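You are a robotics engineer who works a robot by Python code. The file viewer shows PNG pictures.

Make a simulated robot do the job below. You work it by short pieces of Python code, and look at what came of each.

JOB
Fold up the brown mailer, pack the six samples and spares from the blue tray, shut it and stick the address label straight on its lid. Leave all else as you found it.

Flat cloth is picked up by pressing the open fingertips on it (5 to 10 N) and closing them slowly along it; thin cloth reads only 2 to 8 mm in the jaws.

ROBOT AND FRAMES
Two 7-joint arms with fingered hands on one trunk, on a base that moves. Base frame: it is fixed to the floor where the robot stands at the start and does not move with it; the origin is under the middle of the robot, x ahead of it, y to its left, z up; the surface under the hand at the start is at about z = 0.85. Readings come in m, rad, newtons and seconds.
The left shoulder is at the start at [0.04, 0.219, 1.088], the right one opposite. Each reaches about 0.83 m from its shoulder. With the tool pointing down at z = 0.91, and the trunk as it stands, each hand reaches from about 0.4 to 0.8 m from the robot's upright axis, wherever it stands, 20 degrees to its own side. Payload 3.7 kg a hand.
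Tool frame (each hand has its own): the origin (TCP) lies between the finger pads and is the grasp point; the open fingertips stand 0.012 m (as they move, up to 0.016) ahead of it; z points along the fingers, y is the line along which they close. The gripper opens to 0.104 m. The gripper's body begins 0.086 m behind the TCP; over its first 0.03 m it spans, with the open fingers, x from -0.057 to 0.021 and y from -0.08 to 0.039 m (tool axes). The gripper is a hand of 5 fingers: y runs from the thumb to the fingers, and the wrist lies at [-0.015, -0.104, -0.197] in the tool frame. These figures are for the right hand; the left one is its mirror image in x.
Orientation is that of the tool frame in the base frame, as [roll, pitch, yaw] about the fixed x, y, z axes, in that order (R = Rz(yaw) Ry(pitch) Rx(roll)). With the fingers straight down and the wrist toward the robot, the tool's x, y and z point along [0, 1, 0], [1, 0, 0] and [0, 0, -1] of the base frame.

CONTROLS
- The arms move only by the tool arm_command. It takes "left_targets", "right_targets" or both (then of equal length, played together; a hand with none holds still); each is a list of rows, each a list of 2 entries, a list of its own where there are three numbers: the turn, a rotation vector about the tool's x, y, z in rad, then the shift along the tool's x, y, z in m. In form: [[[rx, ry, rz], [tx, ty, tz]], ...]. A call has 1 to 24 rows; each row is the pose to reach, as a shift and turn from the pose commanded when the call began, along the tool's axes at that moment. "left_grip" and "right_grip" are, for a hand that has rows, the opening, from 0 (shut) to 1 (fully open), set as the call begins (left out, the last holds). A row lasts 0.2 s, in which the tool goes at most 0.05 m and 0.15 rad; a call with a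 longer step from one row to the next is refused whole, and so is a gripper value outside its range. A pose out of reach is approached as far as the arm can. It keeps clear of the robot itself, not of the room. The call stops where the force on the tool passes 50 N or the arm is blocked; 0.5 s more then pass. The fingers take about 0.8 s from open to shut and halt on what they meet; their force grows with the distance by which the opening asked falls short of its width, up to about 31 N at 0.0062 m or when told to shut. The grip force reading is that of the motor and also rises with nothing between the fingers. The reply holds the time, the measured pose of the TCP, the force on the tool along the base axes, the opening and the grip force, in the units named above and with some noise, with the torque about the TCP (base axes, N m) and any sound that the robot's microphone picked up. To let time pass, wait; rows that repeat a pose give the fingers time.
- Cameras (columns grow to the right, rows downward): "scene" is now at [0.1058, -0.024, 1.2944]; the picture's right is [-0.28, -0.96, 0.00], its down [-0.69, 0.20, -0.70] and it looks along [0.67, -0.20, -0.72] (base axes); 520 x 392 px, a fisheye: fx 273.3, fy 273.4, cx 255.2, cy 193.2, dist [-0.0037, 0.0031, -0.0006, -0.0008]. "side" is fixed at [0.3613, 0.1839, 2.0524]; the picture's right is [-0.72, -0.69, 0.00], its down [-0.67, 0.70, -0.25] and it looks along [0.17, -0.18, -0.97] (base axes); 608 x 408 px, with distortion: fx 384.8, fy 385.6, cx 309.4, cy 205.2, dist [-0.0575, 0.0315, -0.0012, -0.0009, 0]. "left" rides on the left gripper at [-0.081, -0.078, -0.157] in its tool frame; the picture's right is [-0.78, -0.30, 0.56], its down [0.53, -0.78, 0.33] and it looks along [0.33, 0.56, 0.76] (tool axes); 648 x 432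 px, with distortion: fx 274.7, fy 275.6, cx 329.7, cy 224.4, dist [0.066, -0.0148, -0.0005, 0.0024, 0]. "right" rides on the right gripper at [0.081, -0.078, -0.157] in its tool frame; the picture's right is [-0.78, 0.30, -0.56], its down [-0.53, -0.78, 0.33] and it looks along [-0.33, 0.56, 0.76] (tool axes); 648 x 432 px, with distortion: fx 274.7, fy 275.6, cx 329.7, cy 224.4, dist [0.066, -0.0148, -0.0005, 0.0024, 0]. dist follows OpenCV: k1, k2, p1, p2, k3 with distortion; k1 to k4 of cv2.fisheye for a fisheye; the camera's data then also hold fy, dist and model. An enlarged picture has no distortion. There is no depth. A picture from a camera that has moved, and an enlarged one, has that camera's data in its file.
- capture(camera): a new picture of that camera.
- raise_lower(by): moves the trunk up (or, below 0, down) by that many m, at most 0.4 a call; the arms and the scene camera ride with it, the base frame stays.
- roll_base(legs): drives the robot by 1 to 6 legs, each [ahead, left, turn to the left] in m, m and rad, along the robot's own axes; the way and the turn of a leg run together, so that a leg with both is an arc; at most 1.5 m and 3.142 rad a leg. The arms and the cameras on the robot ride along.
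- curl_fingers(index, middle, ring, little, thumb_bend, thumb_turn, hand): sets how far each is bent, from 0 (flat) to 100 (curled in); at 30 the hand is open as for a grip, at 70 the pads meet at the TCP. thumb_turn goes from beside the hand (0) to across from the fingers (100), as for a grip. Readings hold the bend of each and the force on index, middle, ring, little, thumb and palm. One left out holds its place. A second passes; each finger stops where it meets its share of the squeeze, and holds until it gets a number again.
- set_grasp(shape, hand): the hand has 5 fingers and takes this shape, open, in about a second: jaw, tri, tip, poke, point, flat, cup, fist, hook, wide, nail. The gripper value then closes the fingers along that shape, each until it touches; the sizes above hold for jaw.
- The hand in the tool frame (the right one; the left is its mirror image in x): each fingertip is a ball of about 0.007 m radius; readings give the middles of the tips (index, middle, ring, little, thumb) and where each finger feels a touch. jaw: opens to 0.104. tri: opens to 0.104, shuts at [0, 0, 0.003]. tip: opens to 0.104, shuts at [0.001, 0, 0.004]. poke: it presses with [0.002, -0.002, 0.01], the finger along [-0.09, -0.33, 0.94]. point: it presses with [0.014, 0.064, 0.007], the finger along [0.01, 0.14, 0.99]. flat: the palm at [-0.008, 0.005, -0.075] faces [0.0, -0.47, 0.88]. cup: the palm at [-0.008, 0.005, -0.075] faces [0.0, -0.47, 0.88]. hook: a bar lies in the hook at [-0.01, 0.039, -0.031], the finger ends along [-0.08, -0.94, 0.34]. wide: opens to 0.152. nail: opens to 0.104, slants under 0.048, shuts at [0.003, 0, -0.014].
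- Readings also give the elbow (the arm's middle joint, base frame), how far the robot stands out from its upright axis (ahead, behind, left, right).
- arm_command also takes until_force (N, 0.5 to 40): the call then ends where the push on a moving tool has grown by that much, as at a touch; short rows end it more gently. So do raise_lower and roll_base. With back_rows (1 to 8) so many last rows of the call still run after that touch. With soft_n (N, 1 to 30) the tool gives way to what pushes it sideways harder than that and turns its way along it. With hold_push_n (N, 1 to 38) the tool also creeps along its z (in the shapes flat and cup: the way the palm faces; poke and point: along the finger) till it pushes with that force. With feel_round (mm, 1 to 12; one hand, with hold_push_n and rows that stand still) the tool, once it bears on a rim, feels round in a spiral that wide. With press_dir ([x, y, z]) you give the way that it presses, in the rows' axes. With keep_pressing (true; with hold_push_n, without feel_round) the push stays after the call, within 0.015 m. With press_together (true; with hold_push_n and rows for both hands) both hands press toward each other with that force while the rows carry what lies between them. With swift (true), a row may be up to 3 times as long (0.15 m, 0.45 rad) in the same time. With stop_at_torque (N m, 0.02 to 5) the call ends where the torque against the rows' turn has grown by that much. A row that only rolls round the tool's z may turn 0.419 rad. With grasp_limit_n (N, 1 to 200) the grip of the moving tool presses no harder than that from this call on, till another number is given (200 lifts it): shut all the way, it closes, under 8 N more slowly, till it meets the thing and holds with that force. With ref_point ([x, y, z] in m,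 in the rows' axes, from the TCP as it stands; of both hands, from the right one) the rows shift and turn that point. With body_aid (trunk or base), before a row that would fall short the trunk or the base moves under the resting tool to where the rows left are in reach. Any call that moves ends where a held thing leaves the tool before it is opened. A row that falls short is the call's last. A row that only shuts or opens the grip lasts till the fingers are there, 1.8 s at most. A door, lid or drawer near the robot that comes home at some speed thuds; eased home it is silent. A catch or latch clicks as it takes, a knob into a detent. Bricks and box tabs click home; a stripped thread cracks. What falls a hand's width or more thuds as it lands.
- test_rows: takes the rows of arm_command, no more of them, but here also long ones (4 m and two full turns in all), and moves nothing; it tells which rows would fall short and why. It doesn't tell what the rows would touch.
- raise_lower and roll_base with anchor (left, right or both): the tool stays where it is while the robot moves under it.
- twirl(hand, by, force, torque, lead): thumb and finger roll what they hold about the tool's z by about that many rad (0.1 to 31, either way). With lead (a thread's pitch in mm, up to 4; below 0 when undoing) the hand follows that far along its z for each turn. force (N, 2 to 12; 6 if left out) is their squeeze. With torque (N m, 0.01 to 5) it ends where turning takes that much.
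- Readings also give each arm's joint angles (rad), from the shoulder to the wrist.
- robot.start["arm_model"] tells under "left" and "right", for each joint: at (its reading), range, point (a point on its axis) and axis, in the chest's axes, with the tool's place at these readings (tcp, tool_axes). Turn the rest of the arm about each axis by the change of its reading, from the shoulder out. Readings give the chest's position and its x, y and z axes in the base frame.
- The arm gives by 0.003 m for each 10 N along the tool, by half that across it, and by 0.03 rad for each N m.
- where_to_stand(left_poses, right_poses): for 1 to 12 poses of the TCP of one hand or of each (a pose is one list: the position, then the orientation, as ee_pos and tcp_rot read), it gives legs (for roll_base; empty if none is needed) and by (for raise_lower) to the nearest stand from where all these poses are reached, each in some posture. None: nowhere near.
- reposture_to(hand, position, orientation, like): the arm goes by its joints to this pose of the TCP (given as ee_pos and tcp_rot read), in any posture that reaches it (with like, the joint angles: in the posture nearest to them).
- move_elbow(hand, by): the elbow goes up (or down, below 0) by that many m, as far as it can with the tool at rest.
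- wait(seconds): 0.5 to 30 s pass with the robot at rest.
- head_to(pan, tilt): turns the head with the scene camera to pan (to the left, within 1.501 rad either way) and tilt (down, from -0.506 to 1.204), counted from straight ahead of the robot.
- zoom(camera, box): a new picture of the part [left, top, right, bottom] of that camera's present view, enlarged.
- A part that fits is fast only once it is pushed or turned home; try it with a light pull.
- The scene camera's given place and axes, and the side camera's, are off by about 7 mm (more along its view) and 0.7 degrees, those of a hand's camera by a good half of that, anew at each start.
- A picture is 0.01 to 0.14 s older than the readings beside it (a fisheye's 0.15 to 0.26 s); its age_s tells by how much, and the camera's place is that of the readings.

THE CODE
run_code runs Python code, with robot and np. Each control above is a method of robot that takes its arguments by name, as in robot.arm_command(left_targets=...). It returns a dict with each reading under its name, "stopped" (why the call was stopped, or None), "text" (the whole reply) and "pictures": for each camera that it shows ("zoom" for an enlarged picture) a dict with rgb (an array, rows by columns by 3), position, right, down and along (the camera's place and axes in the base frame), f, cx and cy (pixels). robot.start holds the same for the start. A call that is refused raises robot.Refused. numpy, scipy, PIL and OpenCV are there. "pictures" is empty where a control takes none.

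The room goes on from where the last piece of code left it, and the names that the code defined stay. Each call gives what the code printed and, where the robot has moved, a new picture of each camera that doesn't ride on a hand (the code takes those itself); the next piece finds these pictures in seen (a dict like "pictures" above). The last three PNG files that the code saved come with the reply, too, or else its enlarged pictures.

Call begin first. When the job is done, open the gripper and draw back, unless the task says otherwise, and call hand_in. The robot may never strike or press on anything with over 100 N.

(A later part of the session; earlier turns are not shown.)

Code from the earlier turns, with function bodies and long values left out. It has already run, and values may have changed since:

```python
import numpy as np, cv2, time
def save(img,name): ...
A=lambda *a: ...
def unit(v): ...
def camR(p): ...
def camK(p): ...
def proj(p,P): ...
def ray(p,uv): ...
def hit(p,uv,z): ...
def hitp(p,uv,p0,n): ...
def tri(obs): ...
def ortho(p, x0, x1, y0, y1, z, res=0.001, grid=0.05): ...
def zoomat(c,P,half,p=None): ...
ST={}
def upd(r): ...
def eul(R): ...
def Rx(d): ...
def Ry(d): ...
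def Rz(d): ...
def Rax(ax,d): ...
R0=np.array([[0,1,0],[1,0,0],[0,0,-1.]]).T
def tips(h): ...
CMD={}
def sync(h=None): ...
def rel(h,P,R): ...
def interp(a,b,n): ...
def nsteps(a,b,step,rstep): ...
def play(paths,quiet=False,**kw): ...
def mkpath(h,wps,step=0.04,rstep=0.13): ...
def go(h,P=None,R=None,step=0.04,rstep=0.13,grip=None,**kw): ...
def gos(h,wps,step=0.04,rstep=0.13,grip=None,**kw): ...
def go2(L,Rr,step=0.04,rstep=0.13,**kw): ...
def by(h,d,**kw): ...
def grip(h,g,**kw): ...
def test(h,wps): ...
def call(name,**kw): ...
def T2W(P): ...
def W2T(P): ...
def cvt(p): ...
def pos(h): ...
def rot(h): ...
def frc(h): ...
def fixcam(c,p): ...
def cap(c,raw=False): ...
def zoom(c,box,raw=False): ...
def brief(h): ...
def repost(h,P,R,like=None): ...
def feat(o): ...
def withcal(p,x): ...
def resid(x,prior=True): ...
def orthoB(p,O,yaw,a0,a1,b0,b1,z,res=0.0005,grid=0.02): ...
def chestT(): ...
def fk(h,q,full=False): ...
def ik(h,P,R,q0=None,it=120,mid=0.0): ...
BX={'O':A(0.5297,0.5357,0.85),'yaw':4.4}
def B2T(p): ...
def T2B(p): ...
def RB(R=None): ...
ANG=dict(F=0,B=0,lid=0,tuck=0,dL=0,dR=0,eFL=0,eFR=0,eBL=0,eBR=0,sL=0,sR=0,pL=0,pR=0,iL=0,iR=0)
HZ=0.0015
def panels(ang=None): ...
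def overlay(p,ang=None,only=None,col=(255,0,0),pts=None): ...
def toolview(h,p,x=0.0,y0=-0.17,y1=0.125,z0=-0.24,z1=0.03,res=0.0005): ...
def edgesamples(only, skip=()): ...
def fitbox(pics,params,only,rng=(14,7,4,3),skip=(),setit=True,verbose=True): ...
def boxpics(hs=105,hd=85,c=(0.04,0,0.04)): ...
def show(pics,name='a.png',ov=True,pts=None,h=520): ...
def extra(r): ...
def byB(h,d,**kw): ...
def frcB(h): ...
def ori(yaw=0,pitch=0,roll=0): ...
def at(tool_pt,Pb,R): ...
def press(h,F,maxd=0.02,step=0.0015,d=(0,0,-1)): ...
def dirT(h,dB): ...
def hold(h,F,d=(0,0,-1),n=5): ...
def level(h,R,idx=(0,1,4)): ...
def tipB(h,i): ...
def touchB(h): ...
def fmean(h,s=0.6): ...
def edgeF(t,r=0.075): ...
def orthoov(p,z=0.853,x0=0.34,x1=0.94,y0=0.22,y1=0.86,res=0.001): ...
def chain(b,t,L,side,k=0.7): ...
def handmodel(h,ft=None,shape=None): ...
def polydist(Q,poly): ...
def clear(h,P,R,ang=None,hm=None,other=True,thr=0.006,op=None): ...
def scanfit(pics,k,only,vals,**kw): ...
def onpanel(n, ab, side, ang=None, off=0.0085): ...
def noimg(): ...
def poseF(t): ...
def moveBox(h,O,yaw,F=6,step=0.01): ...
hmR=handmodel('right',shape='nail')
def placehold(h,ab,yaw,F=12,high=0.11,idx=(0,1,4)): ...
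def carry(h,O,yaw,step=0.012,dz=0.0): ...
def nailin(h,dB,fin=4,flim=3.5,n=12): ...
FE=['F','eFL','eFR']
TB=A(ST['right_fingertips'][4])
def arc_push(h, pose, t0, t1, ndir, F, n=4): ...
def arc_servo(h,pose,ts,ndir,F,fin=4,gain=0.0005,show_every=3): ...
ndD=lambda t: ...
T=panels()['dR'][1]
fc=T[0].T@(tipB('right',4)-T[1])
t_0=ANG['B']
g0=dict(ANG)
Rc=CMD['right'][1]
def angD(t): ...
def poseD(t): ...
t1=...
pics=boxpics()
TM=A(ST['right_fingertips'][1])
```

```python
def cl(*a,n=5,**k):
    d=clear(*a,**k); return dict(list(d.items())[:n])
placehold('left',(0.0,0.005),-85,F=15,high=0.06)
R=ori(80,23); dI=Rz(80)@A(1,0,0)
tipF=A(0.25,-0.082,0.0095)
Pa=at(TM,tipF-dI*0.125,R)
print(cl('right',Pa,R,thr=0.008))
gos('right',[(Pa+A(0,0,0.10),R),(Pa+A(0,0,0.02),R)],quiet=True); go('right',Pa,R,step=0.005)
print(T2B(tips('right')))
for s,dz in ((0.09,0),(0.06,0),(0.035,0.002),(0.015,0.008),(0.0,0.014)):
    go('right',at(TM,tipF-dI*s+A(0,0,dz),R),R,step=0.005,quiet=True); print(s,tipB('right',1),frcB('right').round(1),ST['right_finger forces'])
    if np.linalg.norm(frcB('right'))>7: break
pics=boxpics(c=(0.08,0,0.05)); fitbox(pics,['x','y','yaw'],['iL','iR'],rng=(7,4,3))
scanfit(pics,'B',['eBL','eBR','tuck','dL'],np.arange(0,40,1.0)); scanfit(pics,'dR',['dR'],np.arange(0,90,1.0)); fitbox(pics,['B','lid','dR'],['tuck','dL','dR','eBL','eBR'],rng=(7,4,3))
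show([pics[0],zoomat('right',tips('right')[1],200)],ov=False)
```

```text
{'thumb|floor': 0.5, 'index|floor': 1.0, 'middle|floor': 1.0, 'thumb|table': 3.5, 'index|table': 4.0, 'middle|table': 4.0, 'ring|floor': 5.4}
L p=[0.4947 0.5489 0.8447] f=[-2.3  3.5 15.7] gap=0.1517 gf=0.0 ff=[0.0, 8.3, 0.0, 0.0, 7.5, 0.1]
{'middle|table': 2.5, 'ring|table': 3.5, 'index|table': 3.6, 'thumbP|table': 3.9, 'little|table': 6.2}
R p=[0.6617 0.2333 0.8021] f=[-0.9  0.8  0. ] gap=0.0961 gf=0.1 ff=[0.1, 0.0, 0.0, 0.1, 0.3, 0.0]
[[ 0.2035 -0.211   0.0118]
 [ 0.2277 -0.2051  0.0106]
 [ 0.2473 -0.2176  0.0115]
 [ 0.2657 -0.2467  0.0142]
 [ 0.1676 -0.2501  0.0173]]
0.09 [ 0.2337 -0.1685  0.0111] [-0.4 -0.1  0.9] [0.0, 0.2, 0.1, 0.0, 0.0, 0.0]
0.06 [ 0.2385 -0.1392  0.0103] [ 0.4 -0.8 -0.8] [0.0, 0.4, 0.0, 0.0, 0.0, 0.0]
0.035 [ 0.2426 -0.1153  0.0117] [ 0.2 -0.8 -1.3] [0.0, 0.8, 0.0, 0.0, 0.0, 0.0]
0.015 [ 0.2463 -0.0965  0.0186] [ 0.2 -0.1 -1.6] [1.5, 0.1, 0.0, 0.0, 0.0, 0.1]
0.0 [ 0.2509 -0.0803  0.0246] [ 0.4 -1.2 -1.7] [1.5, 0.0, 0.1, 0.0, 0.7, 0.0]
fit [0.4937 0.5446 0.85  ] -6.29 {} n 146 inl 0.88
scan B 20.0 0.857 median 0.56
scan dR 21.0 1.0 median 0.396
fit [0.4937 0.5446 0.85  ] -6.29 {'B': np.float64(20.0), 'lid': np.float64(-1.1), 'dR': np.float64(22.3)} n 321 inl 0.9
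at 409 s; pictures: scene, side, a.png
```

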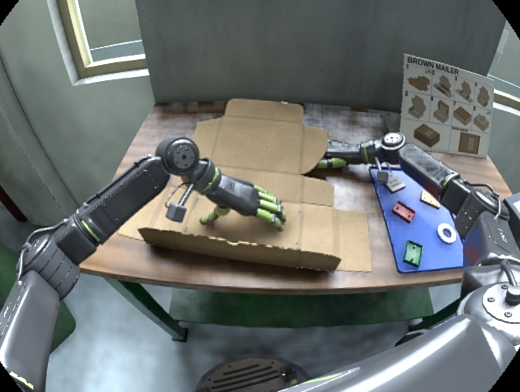

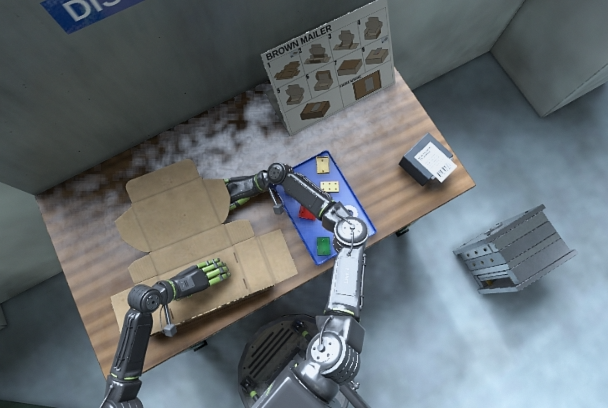

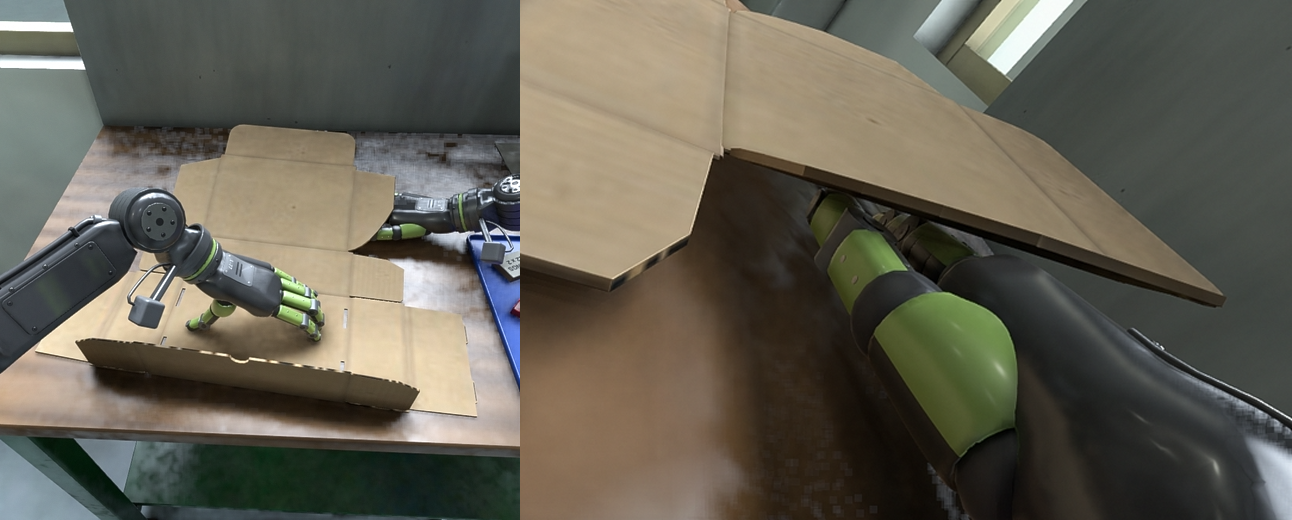

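```python
hmF=handmodel('right')
def mind(h,P,R,names,ang,hm):
    N,Q,r=hm; Bq=T2B(A(P)+Q@R.T); Pn=panels(ang); best=9
    for n in names:
        poly,T=Pn[n]; L=(Bq-T[1])@T[0]; d=polydist(Bq,poly); ins=np.abs(np.abs(L[:,2]-HZ)-d)<1e-6
        if ins.any(): best=min(best,(-(L[ins,2]-HZ)-r[ins]-0.0015).min())
    return best   # clearance on the outside face
def poseL(t):
    g={'B':t,'lid':np.interp(t,[20,40],[-1,5]),'dR':20}
    rot_=np.interp(t,[20,88],[0,60]); pitch=np.interp(t,[20,40],[23,33])
    Rb=Rax([0,-1,0],rot_)@Rz(80)@Ry(-pitch)@R0; R=Rz(BX['yaw'])@Rb
    T=panels(g)['lid'][1]; off=0.03
    for _ in range(3):
        P=at(TM,T[0]@A(0.245,-0.08,-off)+T[1],R); off-=mind('right',P,R,['lid'],g,hmF)+0.001
    return (at(TM,T[0]@A(0.245,-0.08,-off)+T[1],R),R),g
for t in (20,30,45,60,75,88):
    q,g=poseL(t); print(t,cl('right',*q,g,hm=hmF,n=4),cl('left',*CMD['left'],g,other=False,thr=0.015,n=20).get('wrist|lid'))
print(poseL(20)[0][0]-CMD['right'][0],test('right',[poseL(t)[0] for t in (30,45,60,75,88)]).split('\n')[0])
print({k:v for k,v in clear('left',*CMD['left'],{'B':88,'lid':5},other=False,thr=0.02).items() if 'floor' not in k and 'table' not in k})
```

```text
20 {'indexP|dR': -5.7, 'indexM|dR': -5.2, 'indexM|lid': -4.1, 'indexP|lid': -3.4} None
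30 {'indexP|dR': -4.1, 'indexM|dR': -3.6, 'indexM|lid': -3.2, 'indexP|lid': -1.1} None
45 {'indexP|dR': -2.6, 'indexM|dR': -2.2, 'indexM|lid': -2.0, 'indexP|lid': 1.0} None
60 {'indexP|dR': -2.6, 'indexM|dR': -2.2, 'indexM|lid': -2.0, 'indexP|lid': 1.0} None
75 {'indexP|dR': -2.6, 'indexM|dR': -2.2, 'indexM|lid': -2.0, 'thumb|dR': 0.6} None
88 {'indexP|dR': -2.6, 'indexM|dR': -2.2, 'indexM|lid': -2.0, 'thumb|dR': -0.4} None
[-0.0022  0.0021 -0.0031] every row is in reach
{}
at 409 s; pictures: scene, side
```

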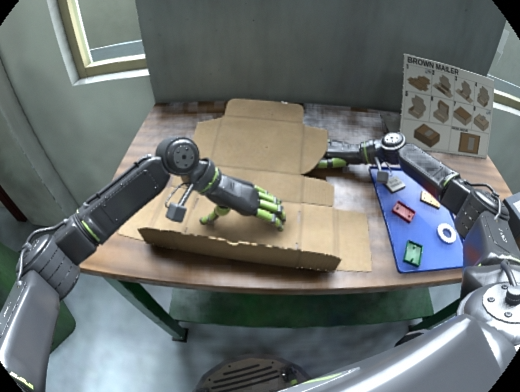

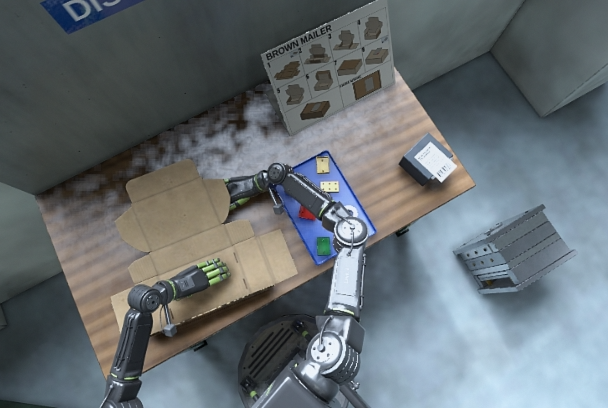

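```python
def poseL(t):
    g={'B':t,'lid':np.interp(t,[20,40],[-1,5]),'dR':20}
    rot_=np.interp(t,[20,92],[0,66]); pitch=np.interp(t,[20,45],[23,38]); b=np.interp(t,[20,40],[-0.08,-0.068])
    Rb=Rax([0,-1,0],rot_)@Rz(80)@Ry(-pitch)@R0; R=Rz(BX['yaw'])@Rb
    T=panels(g)['lid'][1]; off=0.03
    for _ in range(3):
        P=at(TM,T[0]@A(0.245,b,-off)+T[1],R); off-=mind('right',P,R,['lid'],g,hmF)+0.001
    return (at(TM,T[0]@A(0.245,b,-off)+T[1],R),R),g
for t in (30,45,70,92):
    q,g=poseL(t); print(t,cl('right',*q,g,hm=hmF,n=4))
tt=test('right',[poseL(t)[0] for t in (30,45,60,75,92)]).split('\n')[0]; print(tt)
if tt.startswith('every'):
    for t0,t1 in ((20,45),(45,70),(70,92)):
        gos('right',[poseL(t)[0] for t in np.linspace(t0,t1,9)[1:]],quiet=True)
        print(t1,tipB('right',1),fmean('right'),ST['right_finger forces'],frcB('left').round(1))
    pics=boxpics(c=(0.05,0,0.12)); fitbox(pics,['x','y','yaw'],['iL','iR'],rng=(7,4,3)); ANG.update(lid=5)
    scanfit(pics,'B',['eBL','eBR','tuck','dL'],np.arange(60,110,1.0)); scanfit(pics,'dR',['dR'],np.arange(0,90,1.0)); fitbox(pics,['B','lid','dR'],['tuck','dL','dR','eBL','eBR'],rng=(7,4,3))
    show(pics)
```

```text
30 {'indexP|dR': -3.5, 'indexP|lid': -3.4, 'indexM|dR': -3.0, 'indexM|lid': -2.9}
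45 {'indexP|lid': -1.0, 'indexP|dR': -1.0, 'indexM|lid': -0.5, 'indexM|dR': -0.5}
70 {'indexP|lid': -1.0, 'indexP|dR': -1.0, 'indexM|lid': -0.5, 'indexM|dR': -0.5}
92 {'indexP|lid': -1.0, 'indexP|dR': -1.0, 'indexM|lid': -0.5, 'indexM|dR': -0.5}
every row is in reach
45 [ 0.2178 -0.0664  0.1031] [ 2.91 -2.65 -0.8 ] [0.0, 0.0, 0.1, 0.0, 5.3, 0.0] [-2.6  3.6 15.4]
70 [ 0.1637 -0.0692  0.1502] [ 2.39 -3.21 -1.6 ] [0.0, 0.0, 0.1, 0.1, 5.1, 0.0] [-1.9  3.  16.4]
92 [ 0.1017 -0.0683  0.1693] [ 1.2  -2.97 -1.9 ] [0.0, 0.1, 0.0, 0.0, 4.3, 0.1] [-1.2  4.5 16. ]
fit [0.4934 0.5463 0.85  ] -5.42 {} n 147 inl 0.84
scan B 90.0 0.888 median 0.553
scan dR 19.0 0.902 median 0.46
fit [0.4934 0.5463 0.85  ] -5.42 {'B': np.float64(92.7), 'lid': np.float64(1.0), 'dR': np.float64(15.7)} n 328 inl 0.66
at 417 s; pictures: scene, side, a.png
```

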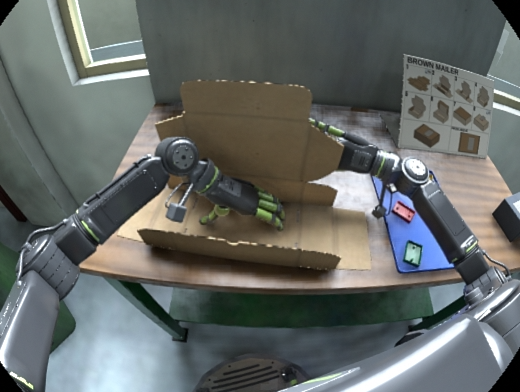

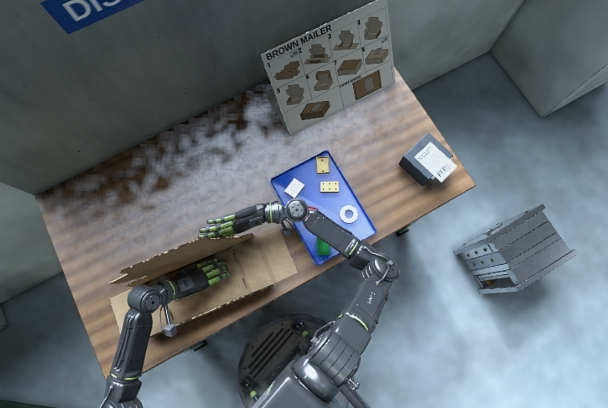

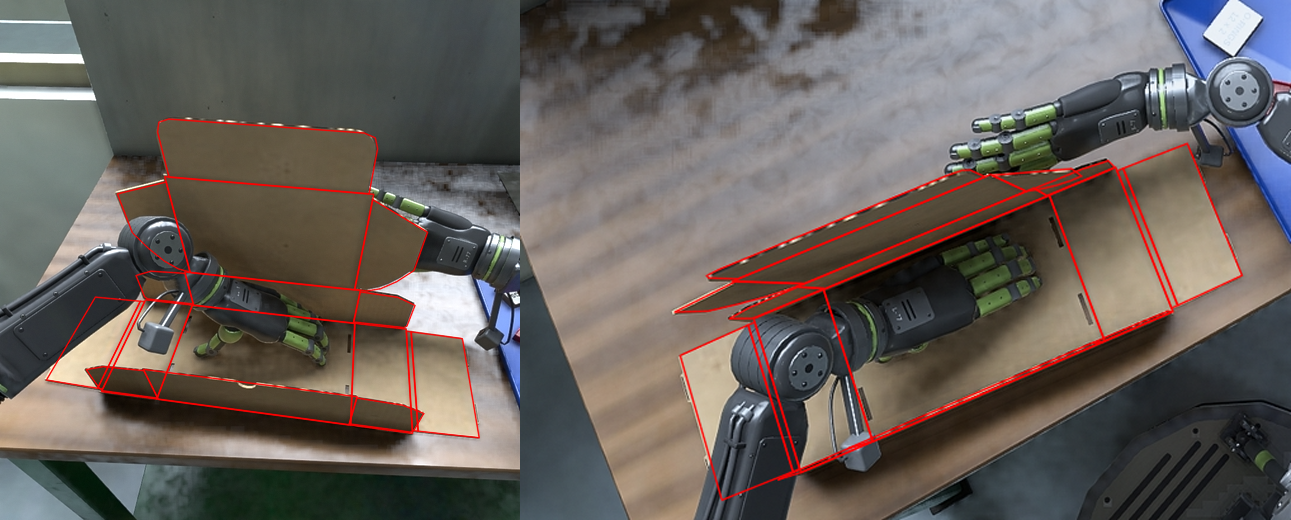

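```python
gos('right',[poseL(t)[0] for t in np.linspace(92,52,9)[1:]],quiet=True); print(brief('right'))
byB('right',[0.0,-0.06,0.0],step=0.015,quiet=True); byB('right',[-0.01,-0.08,0.02],step=0.025)
go('right',A(0.60,0.22,1.10),Rz(70)@R0)
call('set_grasp',shape='point',hand='right')
pics=boxpics(c=(0.07,0,0.1)); fitbox(pics,['x','y','yaw'],['iL','iR'],rng=(7,4,3)); ANG.update(lid=0)
scanfit(pics,'B',['eBL','eBR','tuck','dL'],np.arange(30,100,1.0)); scanfit(pics,'dR',['dR'],np.arange(0,60,1.0)); fitbox(pics,['B','lid','dR','eBR'],['tuck','dL','dR','eBL','eBR'],rng=(7,4,3)); fitbox(pics,['F'],FE,rng=(7,4,3))
show(pics)
```

```text
R p=[0.7025 0.388  0.887 ] f=[ 0.8 -5.6 -0.1] gap=0.0959 gf=0.1 ff=[0.4, 0.0, 0.1, 0.0, 4.8, 0.0]
R p=[0.6818 0.2513 0.9046] f=[-0.9 -0.2  0.4] gap=0.0959 gf=0.1 ff=[0.0, 0.1, 0.0, 0.0, 0.1, 0.1]
R p=[0.5983 0.2205 1.1018] f=[-0.3 -0.9  0.1] gap=0.0959 gf=0.1 ff=[0.0, 0.1, 0.1, 0.0, 0.0, 0.0]
fit [0.4942 0.5471 0.85  ] -4.97 {} n 148 inl 0.82
scan B 51.0 0.896 median 0.449
scan dR 11.0 0.999 median 0.793
fit [0.4942 0.5471 0.85  ] -4.97 {'B': np.float64(51.7), 'lid': np.float64(0.1), 'dR': np.float64(14.6), 'eBR': np.float64(2.7)} n 337 inl 0.59
fit [0.4942 0.5471 0.85  ] -4.97 {'F': np.float64(88.0)} n 182 inl 0.64
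at 425 s; pictures: scene, side, a.png
```

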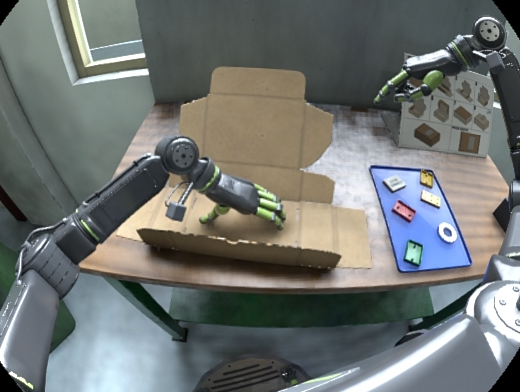

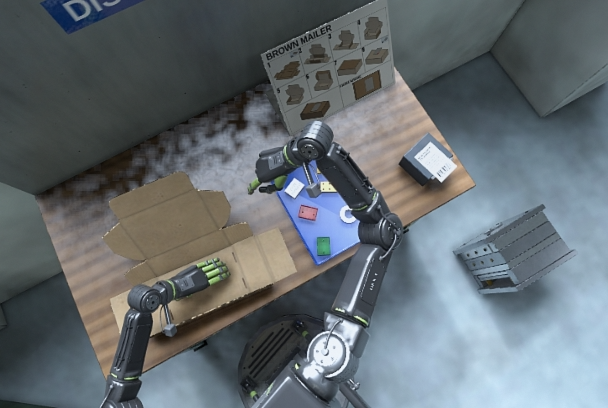

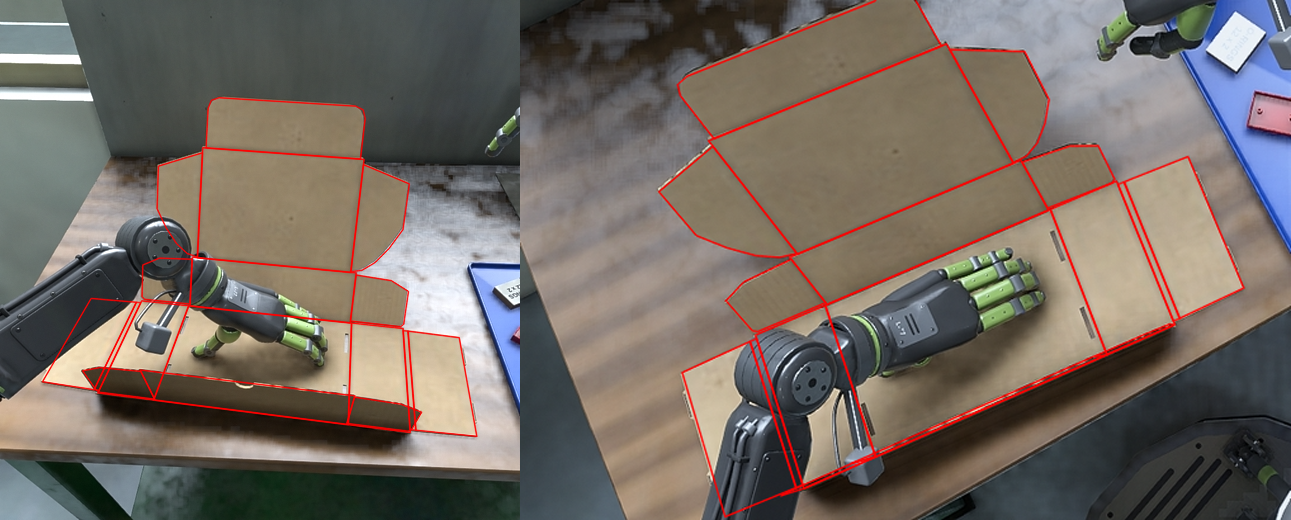

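```python
TI=A(ST['right_fingertips'][0]); hmP=handmodel('right'); print(TI)
RLh=level('left',ori(-85)); tl=A(ST['left_fingertips']); mid=(tl[0]+tl[1])/4+tl[4]/2; PLh=at(mid,[-0.02,-0.01,0.010],RLh)
for lid in (-30,-35,-40,-45,-50):
    print(lid,{k:v for k,v in clear('left',PLh,RLh,{'B':132,'lid':lid},other=False,thr=0.008).items() if 'floor' not in k and 'table' not in k})
def angB(t): return {'B':t,'lid':-max(0,(t-102)*1.4),'dR':15}
def poseB(t,yaw,pitch,lean,r=0.06,b=-0.095):
    Rb=Rax([0,1,0],lean)@Rz(yaw)@Ry(-pitch)@R0; R=Rz(BX['yaw'])@Rb
    return at(TI,onpanel('B',(0.082+r,b),-1,angB(t)),R),R
def score(t,yaw,pitch,lean):
    P,R=poseB(t,yaw,pitch,lean); d=clear('right',P,R,angB(t),hm=hmP,other=False,thr=0.02)
    m=min([v for k,v in d.items() if k not in('index|B','indexM|B','index|lid','index|eBR')]+[20])
    if m<3: return m,None,None
    q,e=ik('right',P,R,it=60); n=Rz(BX['yaw'])@A(-np.sin(np.radians(t)),0,np.cos(np.radians(t)))
    return m,e,(R.T@n).round(2)
for t in (52,90,132):
    out=[]
    for yaw in (30,45,60,75,90):
        for pitch in (0,20,40,55):
            for lean in ((45,60,75) if t==52 else (5,20,35,50)):
                m,e,n=score(t,yaw,pitch,lean)
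                if e is not None and e<0.002: out.append((abs(n[0]),yaw,pitch,lean,m,n))
    out.sort(key=lambda o:o[0]); print(t,len(out))
    for o in out[:7]: print('   ',o[1:])
```

```text
[ 0.0137  0.063  -0.0016]
-30 {'wrist|lid': -22.2, 'wrist|tuck': -16.0, 'wrist|dL': -15.8, 'palm|lid': -5.9, 'littleP|lid': -4.6, 'littleM|lid': -4.3, 'littleM|B': -4.1, 'little|B': -3.1, 'little|lid': -3.1, 'cuff|lid': 1.0, 'littleP|B': 6.5}
-35 {'wrist|lid': -10.0, 'wrist|dL': -5.7, 'wrist|tuck': -4.7, 'littleM|B': -4.1, 'littleM|lid': -4.1, 'palm|lid': -3.6, 'littleP|lid': -3.3, 'little|B': -3.1, 'little|lid': -3.1, 'littleP|B': 6.5}
-40 {'littleM|B': -4.1, 'littleM|lid': -4.1, 'little|B': -3.1, 'little|lid': -3.1, 'littleP|lid': -2.0, 'palm|lid': -1.4, 'wrist|lid': 2.0, 'wrist|dL': 5.2, 'littleP|B': 6.5, 'wrist|tuck': 7.4}
-45 {'littleM|B': -4.1, 'littleM|lid': -4.1, 'little|B': -3.1, 'little|lid': -3.1, 'littleP|lid': -0.7, 'palm|lid': 0.6, 'littleP|B': 6.5}
-50 {'littleM|B': -4.1, 'littleM|lid': -4.1, 'little|B': -3.1, 'little|lid': -3.1, 'littleP|lid': 0.4, 'palm|lid': 2.6, 'littleP|B': 6.5}
52 0
90 8
    (60, 0, 50, 9.1, array([ 0.56, -0.32,  0.77]))
    (75, 0, 50, 13.9, array([ 0.62, -0.17,  0.77]))
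    (90, 0, 50, 13.2, array([ 0.64, -0.  ,  0.77]))
    (90, 20, 50, 8.1, array([ 0.64, -0.26,  0.72]))
    (75, 0, 35, 6.9, array([ 0.79, -0.21,  0.57]))
    (90, 0, 35, 9.6, array([ 0.82, -0.  ,  0.57]))
    (90, 20, 35, 5.6, array([ 0.82, -0.2 ,  0.54]))
132 18
    (45, 0, 50, 9.8, array([-0.02,  0.02,  1.  ]))
    (60, 0, 50, 16.9, array([-0.03,  0.02,  1.  ]))
    (60, 20, 50, 3.5, array([-0.03, -0.33,  0.95]))
    (75, 0, 50, 18.1, array([-0.03,  0.01,  1.  ]))
    (75, 20, 50, 11.7, array([-0.03, -0.33,  0.94]))
    (90, 0, 50, 18.1, array([-0.03,  0.  ,  1.  ]))
    (90, 20, 50, 10.9, array([-0.03, -0.34,  0.94]))
at 425 s; pictures: none, as the robot has not moved
```

```python
def score2(t,yaw,pitch,lean,r,b=-0.095):
    P,R=poseB(t,yaw,pitch,lean,r,b); d=clear('right',P,R,angB(t),hm=hmP,other=False,thr=0.02)
    dd=[(v,k) for k,v in d.items() if k not in('index|B','indexM|B','index|lid','indexM|lid','index|eBR','index|dR')]+[(20,'')]
    m=min(dd)
    q,e=ik('right',P,R,it=60) if m[0]>0 else (None,None)
    return m,e
for t,r in ((52,0.06),(52,0.11),(65,0.06),(78,0.06)):
    out=[]
    for yaw in (60,75,90,105):
        for pitch in (0,20,40,55):
            for lean in (30,40,50,60,70):
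                m,e=score2(t,yaw,pitch,lean,r)
                if e is not None: out.append((round(e,3),-m[0],yaw,pitch,lean,m[1]))
    out.sort(); print(t,r,len(out))
    for o in out[:5]: print('   ',o)
print(W2T(ST['chest position']),ST['right_joint angles'])
```

```text
52 0.06 8
    (0.0, -0.4, 90, 20, 50, 'thumb|eBR')
    (0.003, -0.5, 75, 0, 60, 'thumb|dR')
    (0.009, -4.3, 105, 20, 40, 'littleM|table')
    (0.01, -2.9, 90, 0, 50, 'thumb|dR')
    (0.023, -1.8, 105, 0, 40, 'indexP|lid')
52 0.11 21
    (0.0, -2.6, 90, 20, 50, 'thumb|dR')
    (0.0, -2.1, 90, 40, 70, 'thumb|dR')
    (0.0, -1.4, 90, 40, 60, 'thumb|dR')
    (0.0, -0.8, 90, 40, 50, 'thumb|dR')
    (0.0, -0.3, 90, 40, 40, 'thumb|dR')
65 0.06 21
    (0.0, -9.2, 105, 20, 40, 'thumb|eBR')
    (0.0, -8.8, 90, 0, 50, 'thumb|dR')
    (0.0, -7.0, 105, 20, 30, 'thumb|eBR')
    (0.0, -6.9, 75, 0, 60, 'thumb|dR')
    (0.0, -6.3, 60, 0, 70, 'thumb|dR')
78 0.06 29
    (0.0, -16.3, 105, 0, 40, 'thumb|B')
    (0.0, -14.4, 90, 0, 50, 'thumb|dR')
    (0.0, -13.2, 60, 0, 70, 'thumb|dR')
    (0.0, -13.0, 75, 0, 60, 'thumb|dR')
    (0.0, -12.6, 105, 0, 30, 'thumb|dR')
[0.0521 0.489  1.1499] [1.07, 1.253, -0.36, 1.489, 1.775, -1.785, -0.62]
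at 425 s; pictures: none, as the robot has not moved
```

```python
call('curl_fingers',hand='right',thumb_turn=100,thumb_bend=100); call('wait',seconds=0.8); print(ST['right_fingertips'])
TI=A(ST['right_fingertips'][0]); hmP=handmodel('right')
sync('left'); by('left',[0,0,0.015],step=0.005,quiet=True)
placehold('left',(-0.030,-0.012),-89,F=20,high=0.02)
pics=boxpics(c=(0.07,0,0.1)); fitbox(pics,['x','y','yaw'],['iL','iR'],rng=(7,4,3)); noimg()
for lid in (-35,-40,-45):
    print(lid,{k:v for k,v in clear('left',*CMD['left'],{'B':131,'lid':lid},other=False,thr=0.008).items() if 'floor' not in k and 'table' not in k})
def pB(t): return poseB(t,np.interp(t,[52,90,132],[90,85,72]),np.interp(t,[52,90,132],[20,8,0]),np.interp(t,[52,90,132],[50,50,45]),r=np.interp(t,[52,70],[0.064,0.061]),b=-0.09)
for t in (52,70,90,110,131): print(t,cl('right',*pB(t),angB(t),hm=hmP,n=4,thr=0.012))
def pApp(b,yaw,pitch,dn=0.006):
    P,R=poseB(52,yaw,pitch,50,r=0.064,b=b); return P+Rz(BX['yaw'])@A(np.sin(np.radians(52)),0,-np.cos(np.radians(52)))*dn,R
app=[pApp(-0.225,70,20),pApp(-0.18,80,20),pApp(-0.13,88,20),pApp(-0.09,90,20)]
for q in app: print(cl('right',*q,{'B':52},hm=hmP,n=4,thr=0.012))
q0=(app[0][0]+A(-0.03,-0.01,0.08),app[0][1])
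print(test('right',[q0]+app+[pB(t) for t in (52,70,90,110,131)]).split('\n')[0])
```

```text
[[0.0138, 0.0612, -0.0006], [-0.0101, -0.0065, -0.0564], [-0.0248, -0.0097, -0.0617], [-0.0369, -0.009, -0.0668], [0.0143, 0.0346, -0.0337]]
{'thumb|floor': 0.5, 'index|floor': 1.0, 'middle|floor': 1.0, 'thumb|table': 3.5, 'index|table': 4.0, 'middle|table': 4.0}
L p=[0.4635 0.5376 0.8434] f=[-0.4  1.9 17.7] gap=0.1517 gf=0.1 ff=[2.9, 8.7, 0.0, 0.0, 6.7, 0.0]
fit [0.4942 0.5471 0.85  ] -4.96 {} n 141 inl 0.83
-35 {}
-40 {}
-45 {}
52 {'index|B': 0.0, 'index|lid': 2.7, 'indexM|lid': 3.4, 'indexM|B': 4.9}
70 {'index|B': 0.0, 'index|lid': 6.2, 'indexM|B': 8.6, 'indexM|lid': 8.6}
90 {'index|B': -0.0, 'index|lid': 7.9}
110 {'index|B': -0.0, 'index|lid': 7.9}
131 {'index|B': 0.0, 'index|lid': 7.9, 'index|other:little': 26.0}
{}
{'index|eBR': 8.7}
{'index|eBR': 6.3, 'index|B': 7.6, 'littleP|table': 11.8}
{'index|B': 6.0, 'index|lid': 8.3, 'indexM|lid': 9.4, 'littleP|table': 10.2}
every row is in reach
at 432 s; pictures: scene, side, a.png
```

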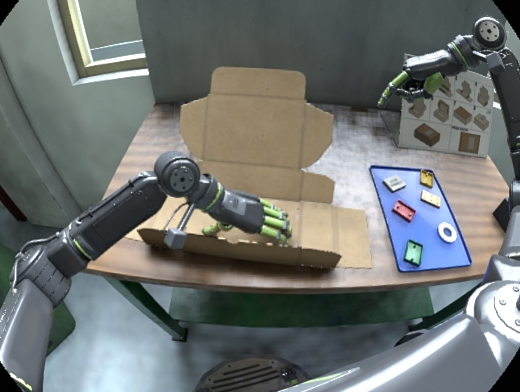

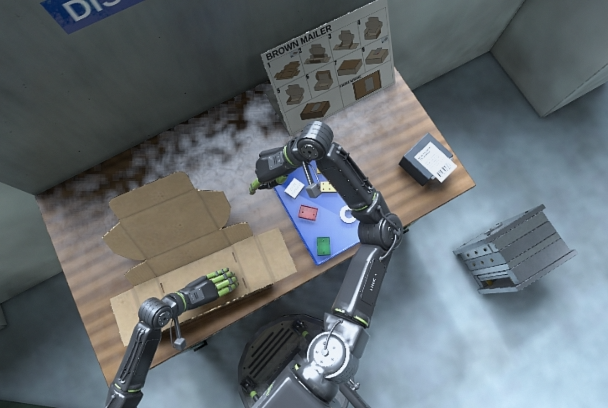

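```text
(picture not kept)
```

```python
def stopang(P,R,t=131):
    for lid in np.arange(-60,0,1.0):
        d={k:v for k,v in clear('left',P,R,{'B':t,'lid':lid},other=False,thr=0.0).items() if k.split('|')[1] in('lid','tuck')}
        if d: return lid,d
sync('left'); Pl,Rl=CMD['left']; tl=tips('left'); c=(tl[1]+tl[4])/2; ax=unit(tl[4]-tl[1])
for dr in (0,3,5,7,9):
    Rr_=Rax(ax,dr); print(dr,stopang(c+Rr_@(Pl-c),Rr_@Rl),cl('left',c+Rr_@(Pl-c),Rr_@Rl,{'B':131,'lid':-60},n=12,other=False,thr=0.004))
gos('right',[q0],quiet=True); gos('right',app,step=0.015)
print(tipB('right',0),ST['right_joint angles'],W2T(ST['right_elbow']))
```

```text
0 (np.float64(-31.0), {'wrist|lid': -1.4}) {'index|floor': -3.0, 'thumb|floor': -1.5, 'middle|floor': 0.0, 'index|table': -0.0, 'thumb|table': 1.5, 'middle|table': 3.0}
3 (np.float64(-35.0), {'wrist|lid': -1.0}) {'index|floor': -2.2, 'thumb|floor': -1.5, 'middle|floor': 0.0, 'index|table': 0.8, 'thumb|table': 1.5, 'middle|table': 3.0}
5 (np.float64(-38.0), {'wrist|lid': -0.1}) {'index|floor': -1.6, 'thumb|floor': -1.5, 'middle|floor': 0.0, 'index|table': 1.4, 'thumb|table': 1.5, 'middle|table': 3.0, 'ring|floor': 3.6}
7 (np.float64(-40.0), {'wrist|lid': -1.7}) {'thumb|floor': -1.5, 'index|floor': -1.0, 'middle|floor': 0.0, 'thumb|table': 1.5, 'index|table': 2.0, 'ring|floor': 3.0, 'middle|table': 3.0}
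9 (np.float64(-43.0), {'wrist|lid': -1.2}) {'thumb|floor': -1.5, 'index|floor': -0.4, 'middle|floor': 0.0, 'thumb|table': 1.5, 'ring|floor': 2.5, 'index|table': 2.6, 'middle|table': 3.0}
R p=[0.6062 0.3896 0.8703] f=[0.3 0.4 0.4] gap=0.0296 gf=0.1 ff=[0.0, 0.1, 0.0, 0.0, 0.0, 0.0]
[ 0.1327 -0.0897  0.0443] [0.89, 0.63, -0.497, 0.628, 1.941, -1.794, -0.827] [0.4266 0.2037 1.0034]
at 438 s; pictures: scene, side
```

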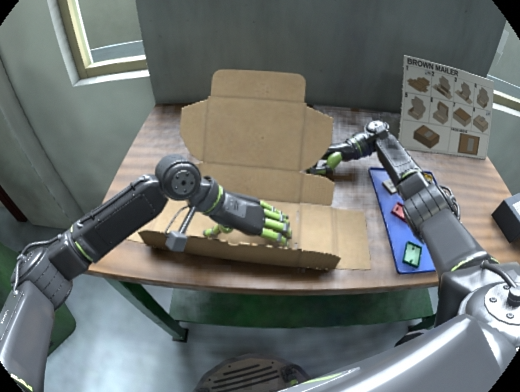

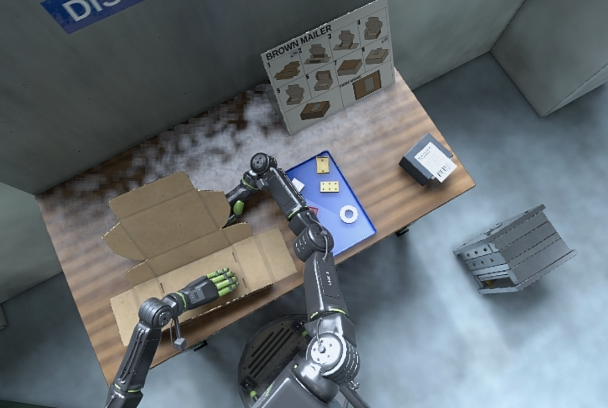

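```python
Rr_=Rax(ax,9); go('left',c+Rr_@(Pl-c)+A(0,0,0.001),Rr_@Rl,rstep=0.04); hold('left',20,n=8)
pics=boxpics(c=(0.07,0,0.1)); fitbox(pics,['x','y','yaw'],['iL','iR'],rng=(7,4,3))
for t0,t1 in ((52,75),(75,97),(97,115)):
    gos('right',[pB(t) for t in np.linspace(t0,t1,8)[1:]],quiet=True)
    print(t1,tipB('right',0),fmean('right'),ST['right_finger forces'],ST['right_fingertips'][0],frcB('left').round(1))
pics=boxpics(c=(0.03,0,0.12)); fitbox(pics,['x','y','yaw'],['iL','iR'],rng=(7,4,3)); ANG.update(B=112,lid=-20)
scanfit(pics,'B',['eBL','eBR'],np.arange(90,125,1.0)); scanfit(pics,'lid',['tuck','dL','dR'],np.arange(-45,10,1.0)); fitbox(pics,['B','lid','dR','dL'],['tuck','dL','dR','eBL','eBR'],rng=(5,4,3))
show(pics)
```

```text
L p=[0.4621 0.5372 0.8443] f=[ 1.7  0.2 18.2] gap=0.1512 gf=0.1 ff=[0.0, 11.7, 0.0, 0.0, 6.0, 0.1]
L p=[0.4618 0.5372 0.8443] f=[ 1.3 -0.2 19.2] gap=0.1512 gf=0.0 ff=[0.0, 12.2, 0.0, 0.0, 7.3, 0.0]
fit [0.4942 0.5469 0.85  ] -4.97 {} n 138 inl 0.86
75 [ 0.1063 -0.0884  0.0575] [ 1.99 -0.37 -0.6 ] [2.3, 0.0, 0.0, 0.1, 0.0, 0.0] [0.0128, 0.0629, 0.0002] [ 1.   0.7 19. ]
97 [ 0.0857 -0.0893  0.062 ] [ 3.02  0.27 -1.2 ] [2.9, 0.0, 0.1, 0.0, 0.0, 0.1] [0.0119, 0.0643, -0.0002] [ 0.1  0.6 19.7]
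115 [ 0.068  -0.0883  0.0603] [ 4.72 -0.43  1.6 ] [4.8, 0.0, 0.0, 0.0, 0.1, 0.0] [0.0113, 0.0642, -0.0011] [ 0.3  0.2 19.9]
fit [0.4941 0.547  0.85  ] -4.98 {} n 139 inl 0.86
scan B 111.0 0.846 median 0.744
scan lid -6.0 0.861 median 0.388
fit [0.4941 0.547  0.85  ] -4.98 {'B': np.float64(110.1), 'lid': np.float64(-4.4), 'dR': np.float64(15.9), 'dL': np.float64(2.1)} n 310 inl 0.8
at 448 s; pictures: scene, side, a.png
```

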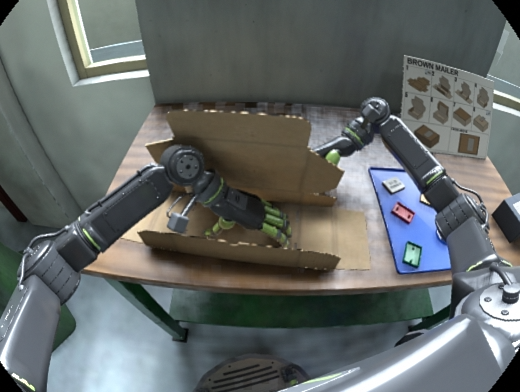

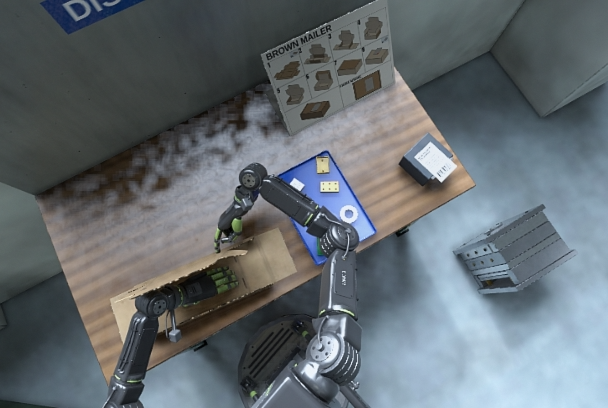

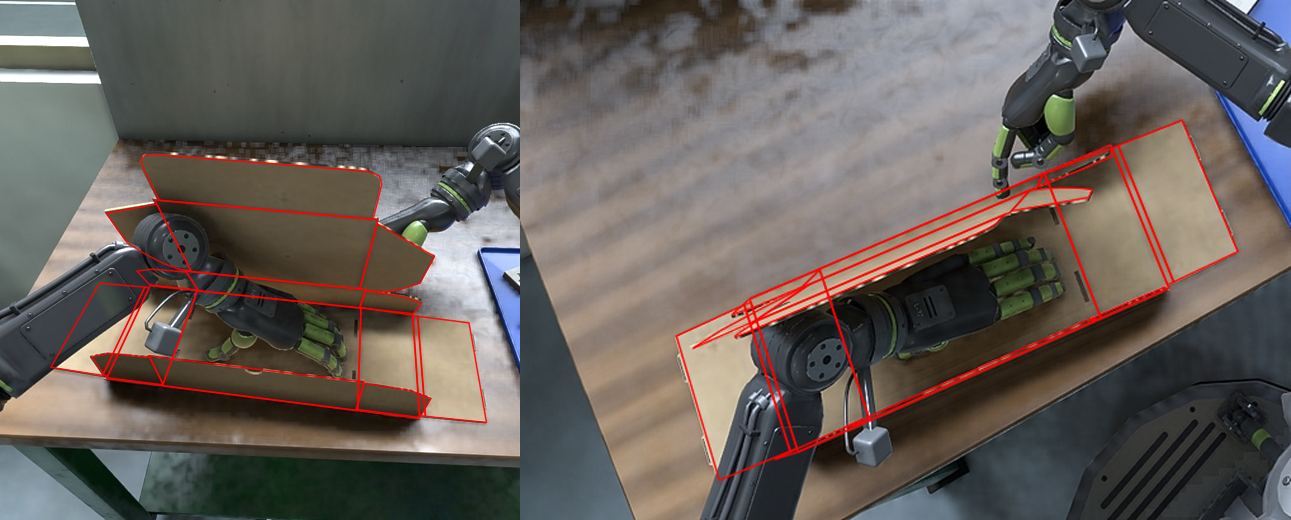

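```python
for t0,t1 in ((115,126),(126,136)):
    gos('right',[pB(t) for t in np.linspace(t0,t1,6)[1:]],quiet=True)
    print(t1,tipB('right',0),fmean('right'),ST['right_finger forces'],ST['right_fingertips'][0],frcB('left').round(1),ST['left_finger forces'])
def measB(lo=110,hi=145):
    pics=boxpics(c=(0.03,0,0.12)); fitbox(pics,['x','y','yaw'],['iL','iR'],rng=(7,4,3))
    scanfit(pics,'B',['eBL','eBR'],np.arange(lo,hi,1.0)); scanfit(pics,'lid',['tuck','dL','dR'],np.arange(-60,10,1.0)); fitbox(pics,['B','lid','dR','dL'],['tuck','dL','dR','eBL','eBR'],rng=(5,4,3))
    return pics
pics=measB(); show(pics)
```

```text
126 [ 0.0613 -0.0863  0.0568] [ 7.71 -5.04  5.5 ] [8.9, 0.0, 0.0, 0.1, 0.0, 0.1] [0.0094, 0.0682, -0.0015] [-0.   0.3 19.4] [0.0, 12.4, 0.0, 0.0, 7.8, 0.0]
136 [ 0.0572 -0.0843  0.0539] [ 7.5 -4.8  8.9] [10.8, 0.0, 0.0, 0.1, 0.1, 0.0] [0.0081, 0.0698, -0.0021] [ 1.9  2.1 20.3] [0.1, 12.6, 0.1, 0.1, 7.9, 0.0]
fit [0.4941 0.547  0.85  ] -4.99 {} n 139 inl 0.87
scan B 120.0 0.879 median 0.802
scan lid -20.0 0.954 median 0.469
fit [0.4941 0.547  0.85  ] -4.99 {'B': np.float64(119.7), 'lid': np.float64(-19.7), 'dR': np.float64(17.2), 'dL': np.float64(2.3)} n 329 inl 0.76
at 452 s; pictures: scene, side, a.png
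```

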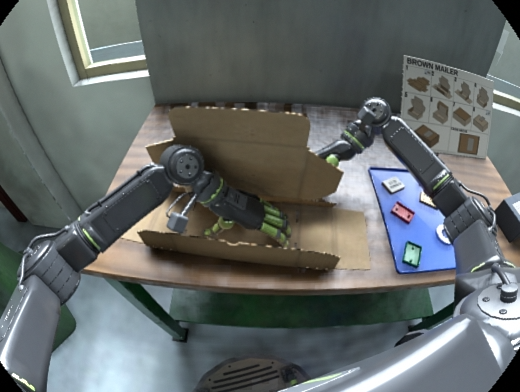

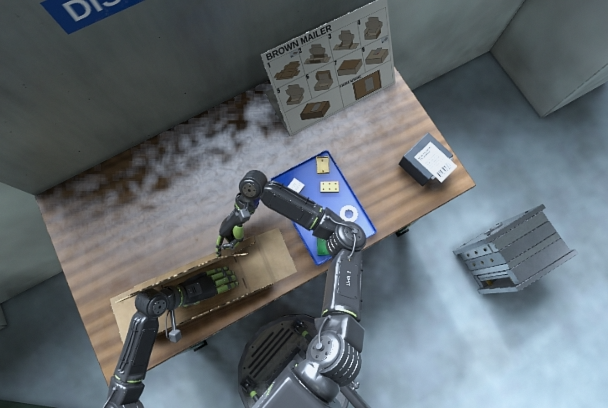

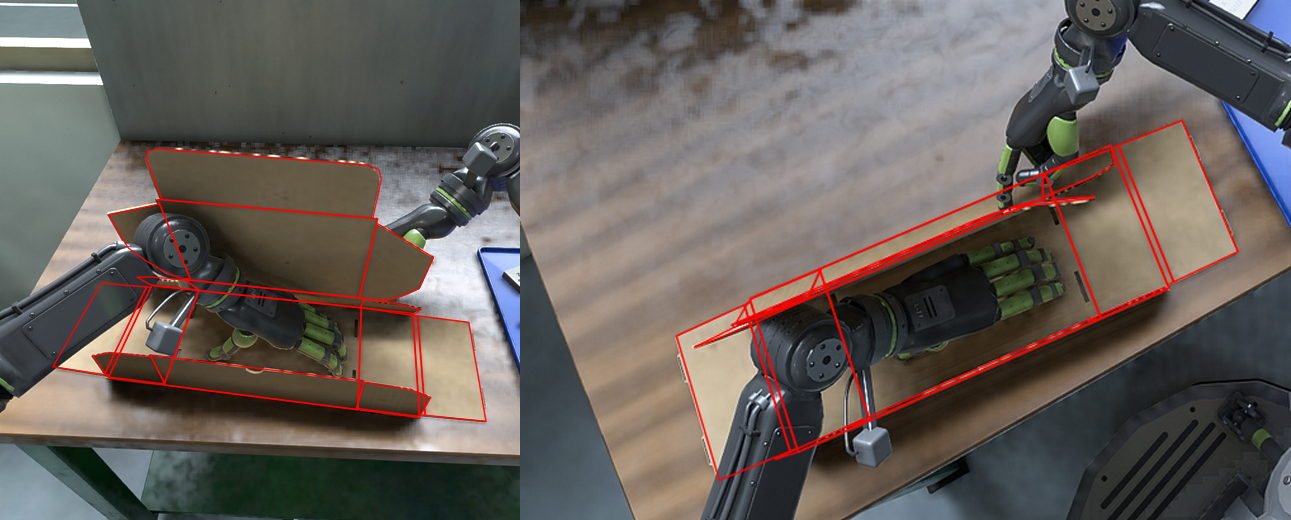

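```python
tc=136
for k in range(5):
    need=131-ANG['B']
    if need<0.8: break
    dt=min(5,need*0.9)
    n=Rz(BX['yaw'])@A(-np.sin(np.radians(ANG['B']+dt/2)),0,np.cos(np.radians(ANG['B']+dt/2)))
    by('right',n*0.062*np.radians(dt),step=0.002,quiet=True)
    print(tipB('right',0),fmean('right'),ST['right_finger forces'][0],ST['right_fingertips'][0],frcB('left').round(1),ST['left_finger forces'])
    pics=boxpics(c=(0.03,0,0.12)); ANG['B']+=dt; ANG['lid']-=dt*1.5; fitbox(pics,['B','lid'],['tuck','dL','dR','eBL','eBR'],rng=(7,5,4,3))
    if np.linalg.norm(frcB('right'))>22: break
fitbox(pics,['x','y','yaw'],['iL','iR'],rng=(7,4,3)); show(pics)
```

```text
[ 0.0556 -0.0843  0.0513] [ 7.38 -5.82 10.3 ] 11.9 [0.0074, 0.072, -0.0047] [ 1.   1.3 20.2] [0.0, 12.6, 0.0, 0.1, 7.9, 0.0]
fit [0.4941 0.547  0.85  ] -4.99 {'B': np.float64(121.8), 'lid': np.float64(-23.1)} n 323 inl 0.7
[ 0.052  -0.0825  0.0477] [ 7.45 -6.77 10.4 ] 12.2 [0.0067, 0.073, -0.0061] [ 0.4  1.8 20.5] [0.0, 12.6, 0.1, 0.0, 8.2, 0.0]
fit [0.4941 0.547  0.85  ] -4.99 {'B': np.float64(126.9), 'lid': np.float64(-30.6)} n 310 inl 0.64
[ 0.0503 -0.0799  0.0475] [ 7.57 -6.29 10.4 ] 12.1 [0.0057, 0.0741, -0.0073] [ 0.5  0.8 20.3] [0.0, 12.5, 0.0, 0.0, 7.9, 0.0]
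fit [0.4941 0.547  0.85  ] -4.99 {'B': np.float64(130.8), 'lid': np.float64(-36.2)} n 300 inl 0.64
fit [0.4941 0.547  0.85  ] -4.98 {} n 137 inl 0.85
at 457 s; pictures: scene, side, a.png
```

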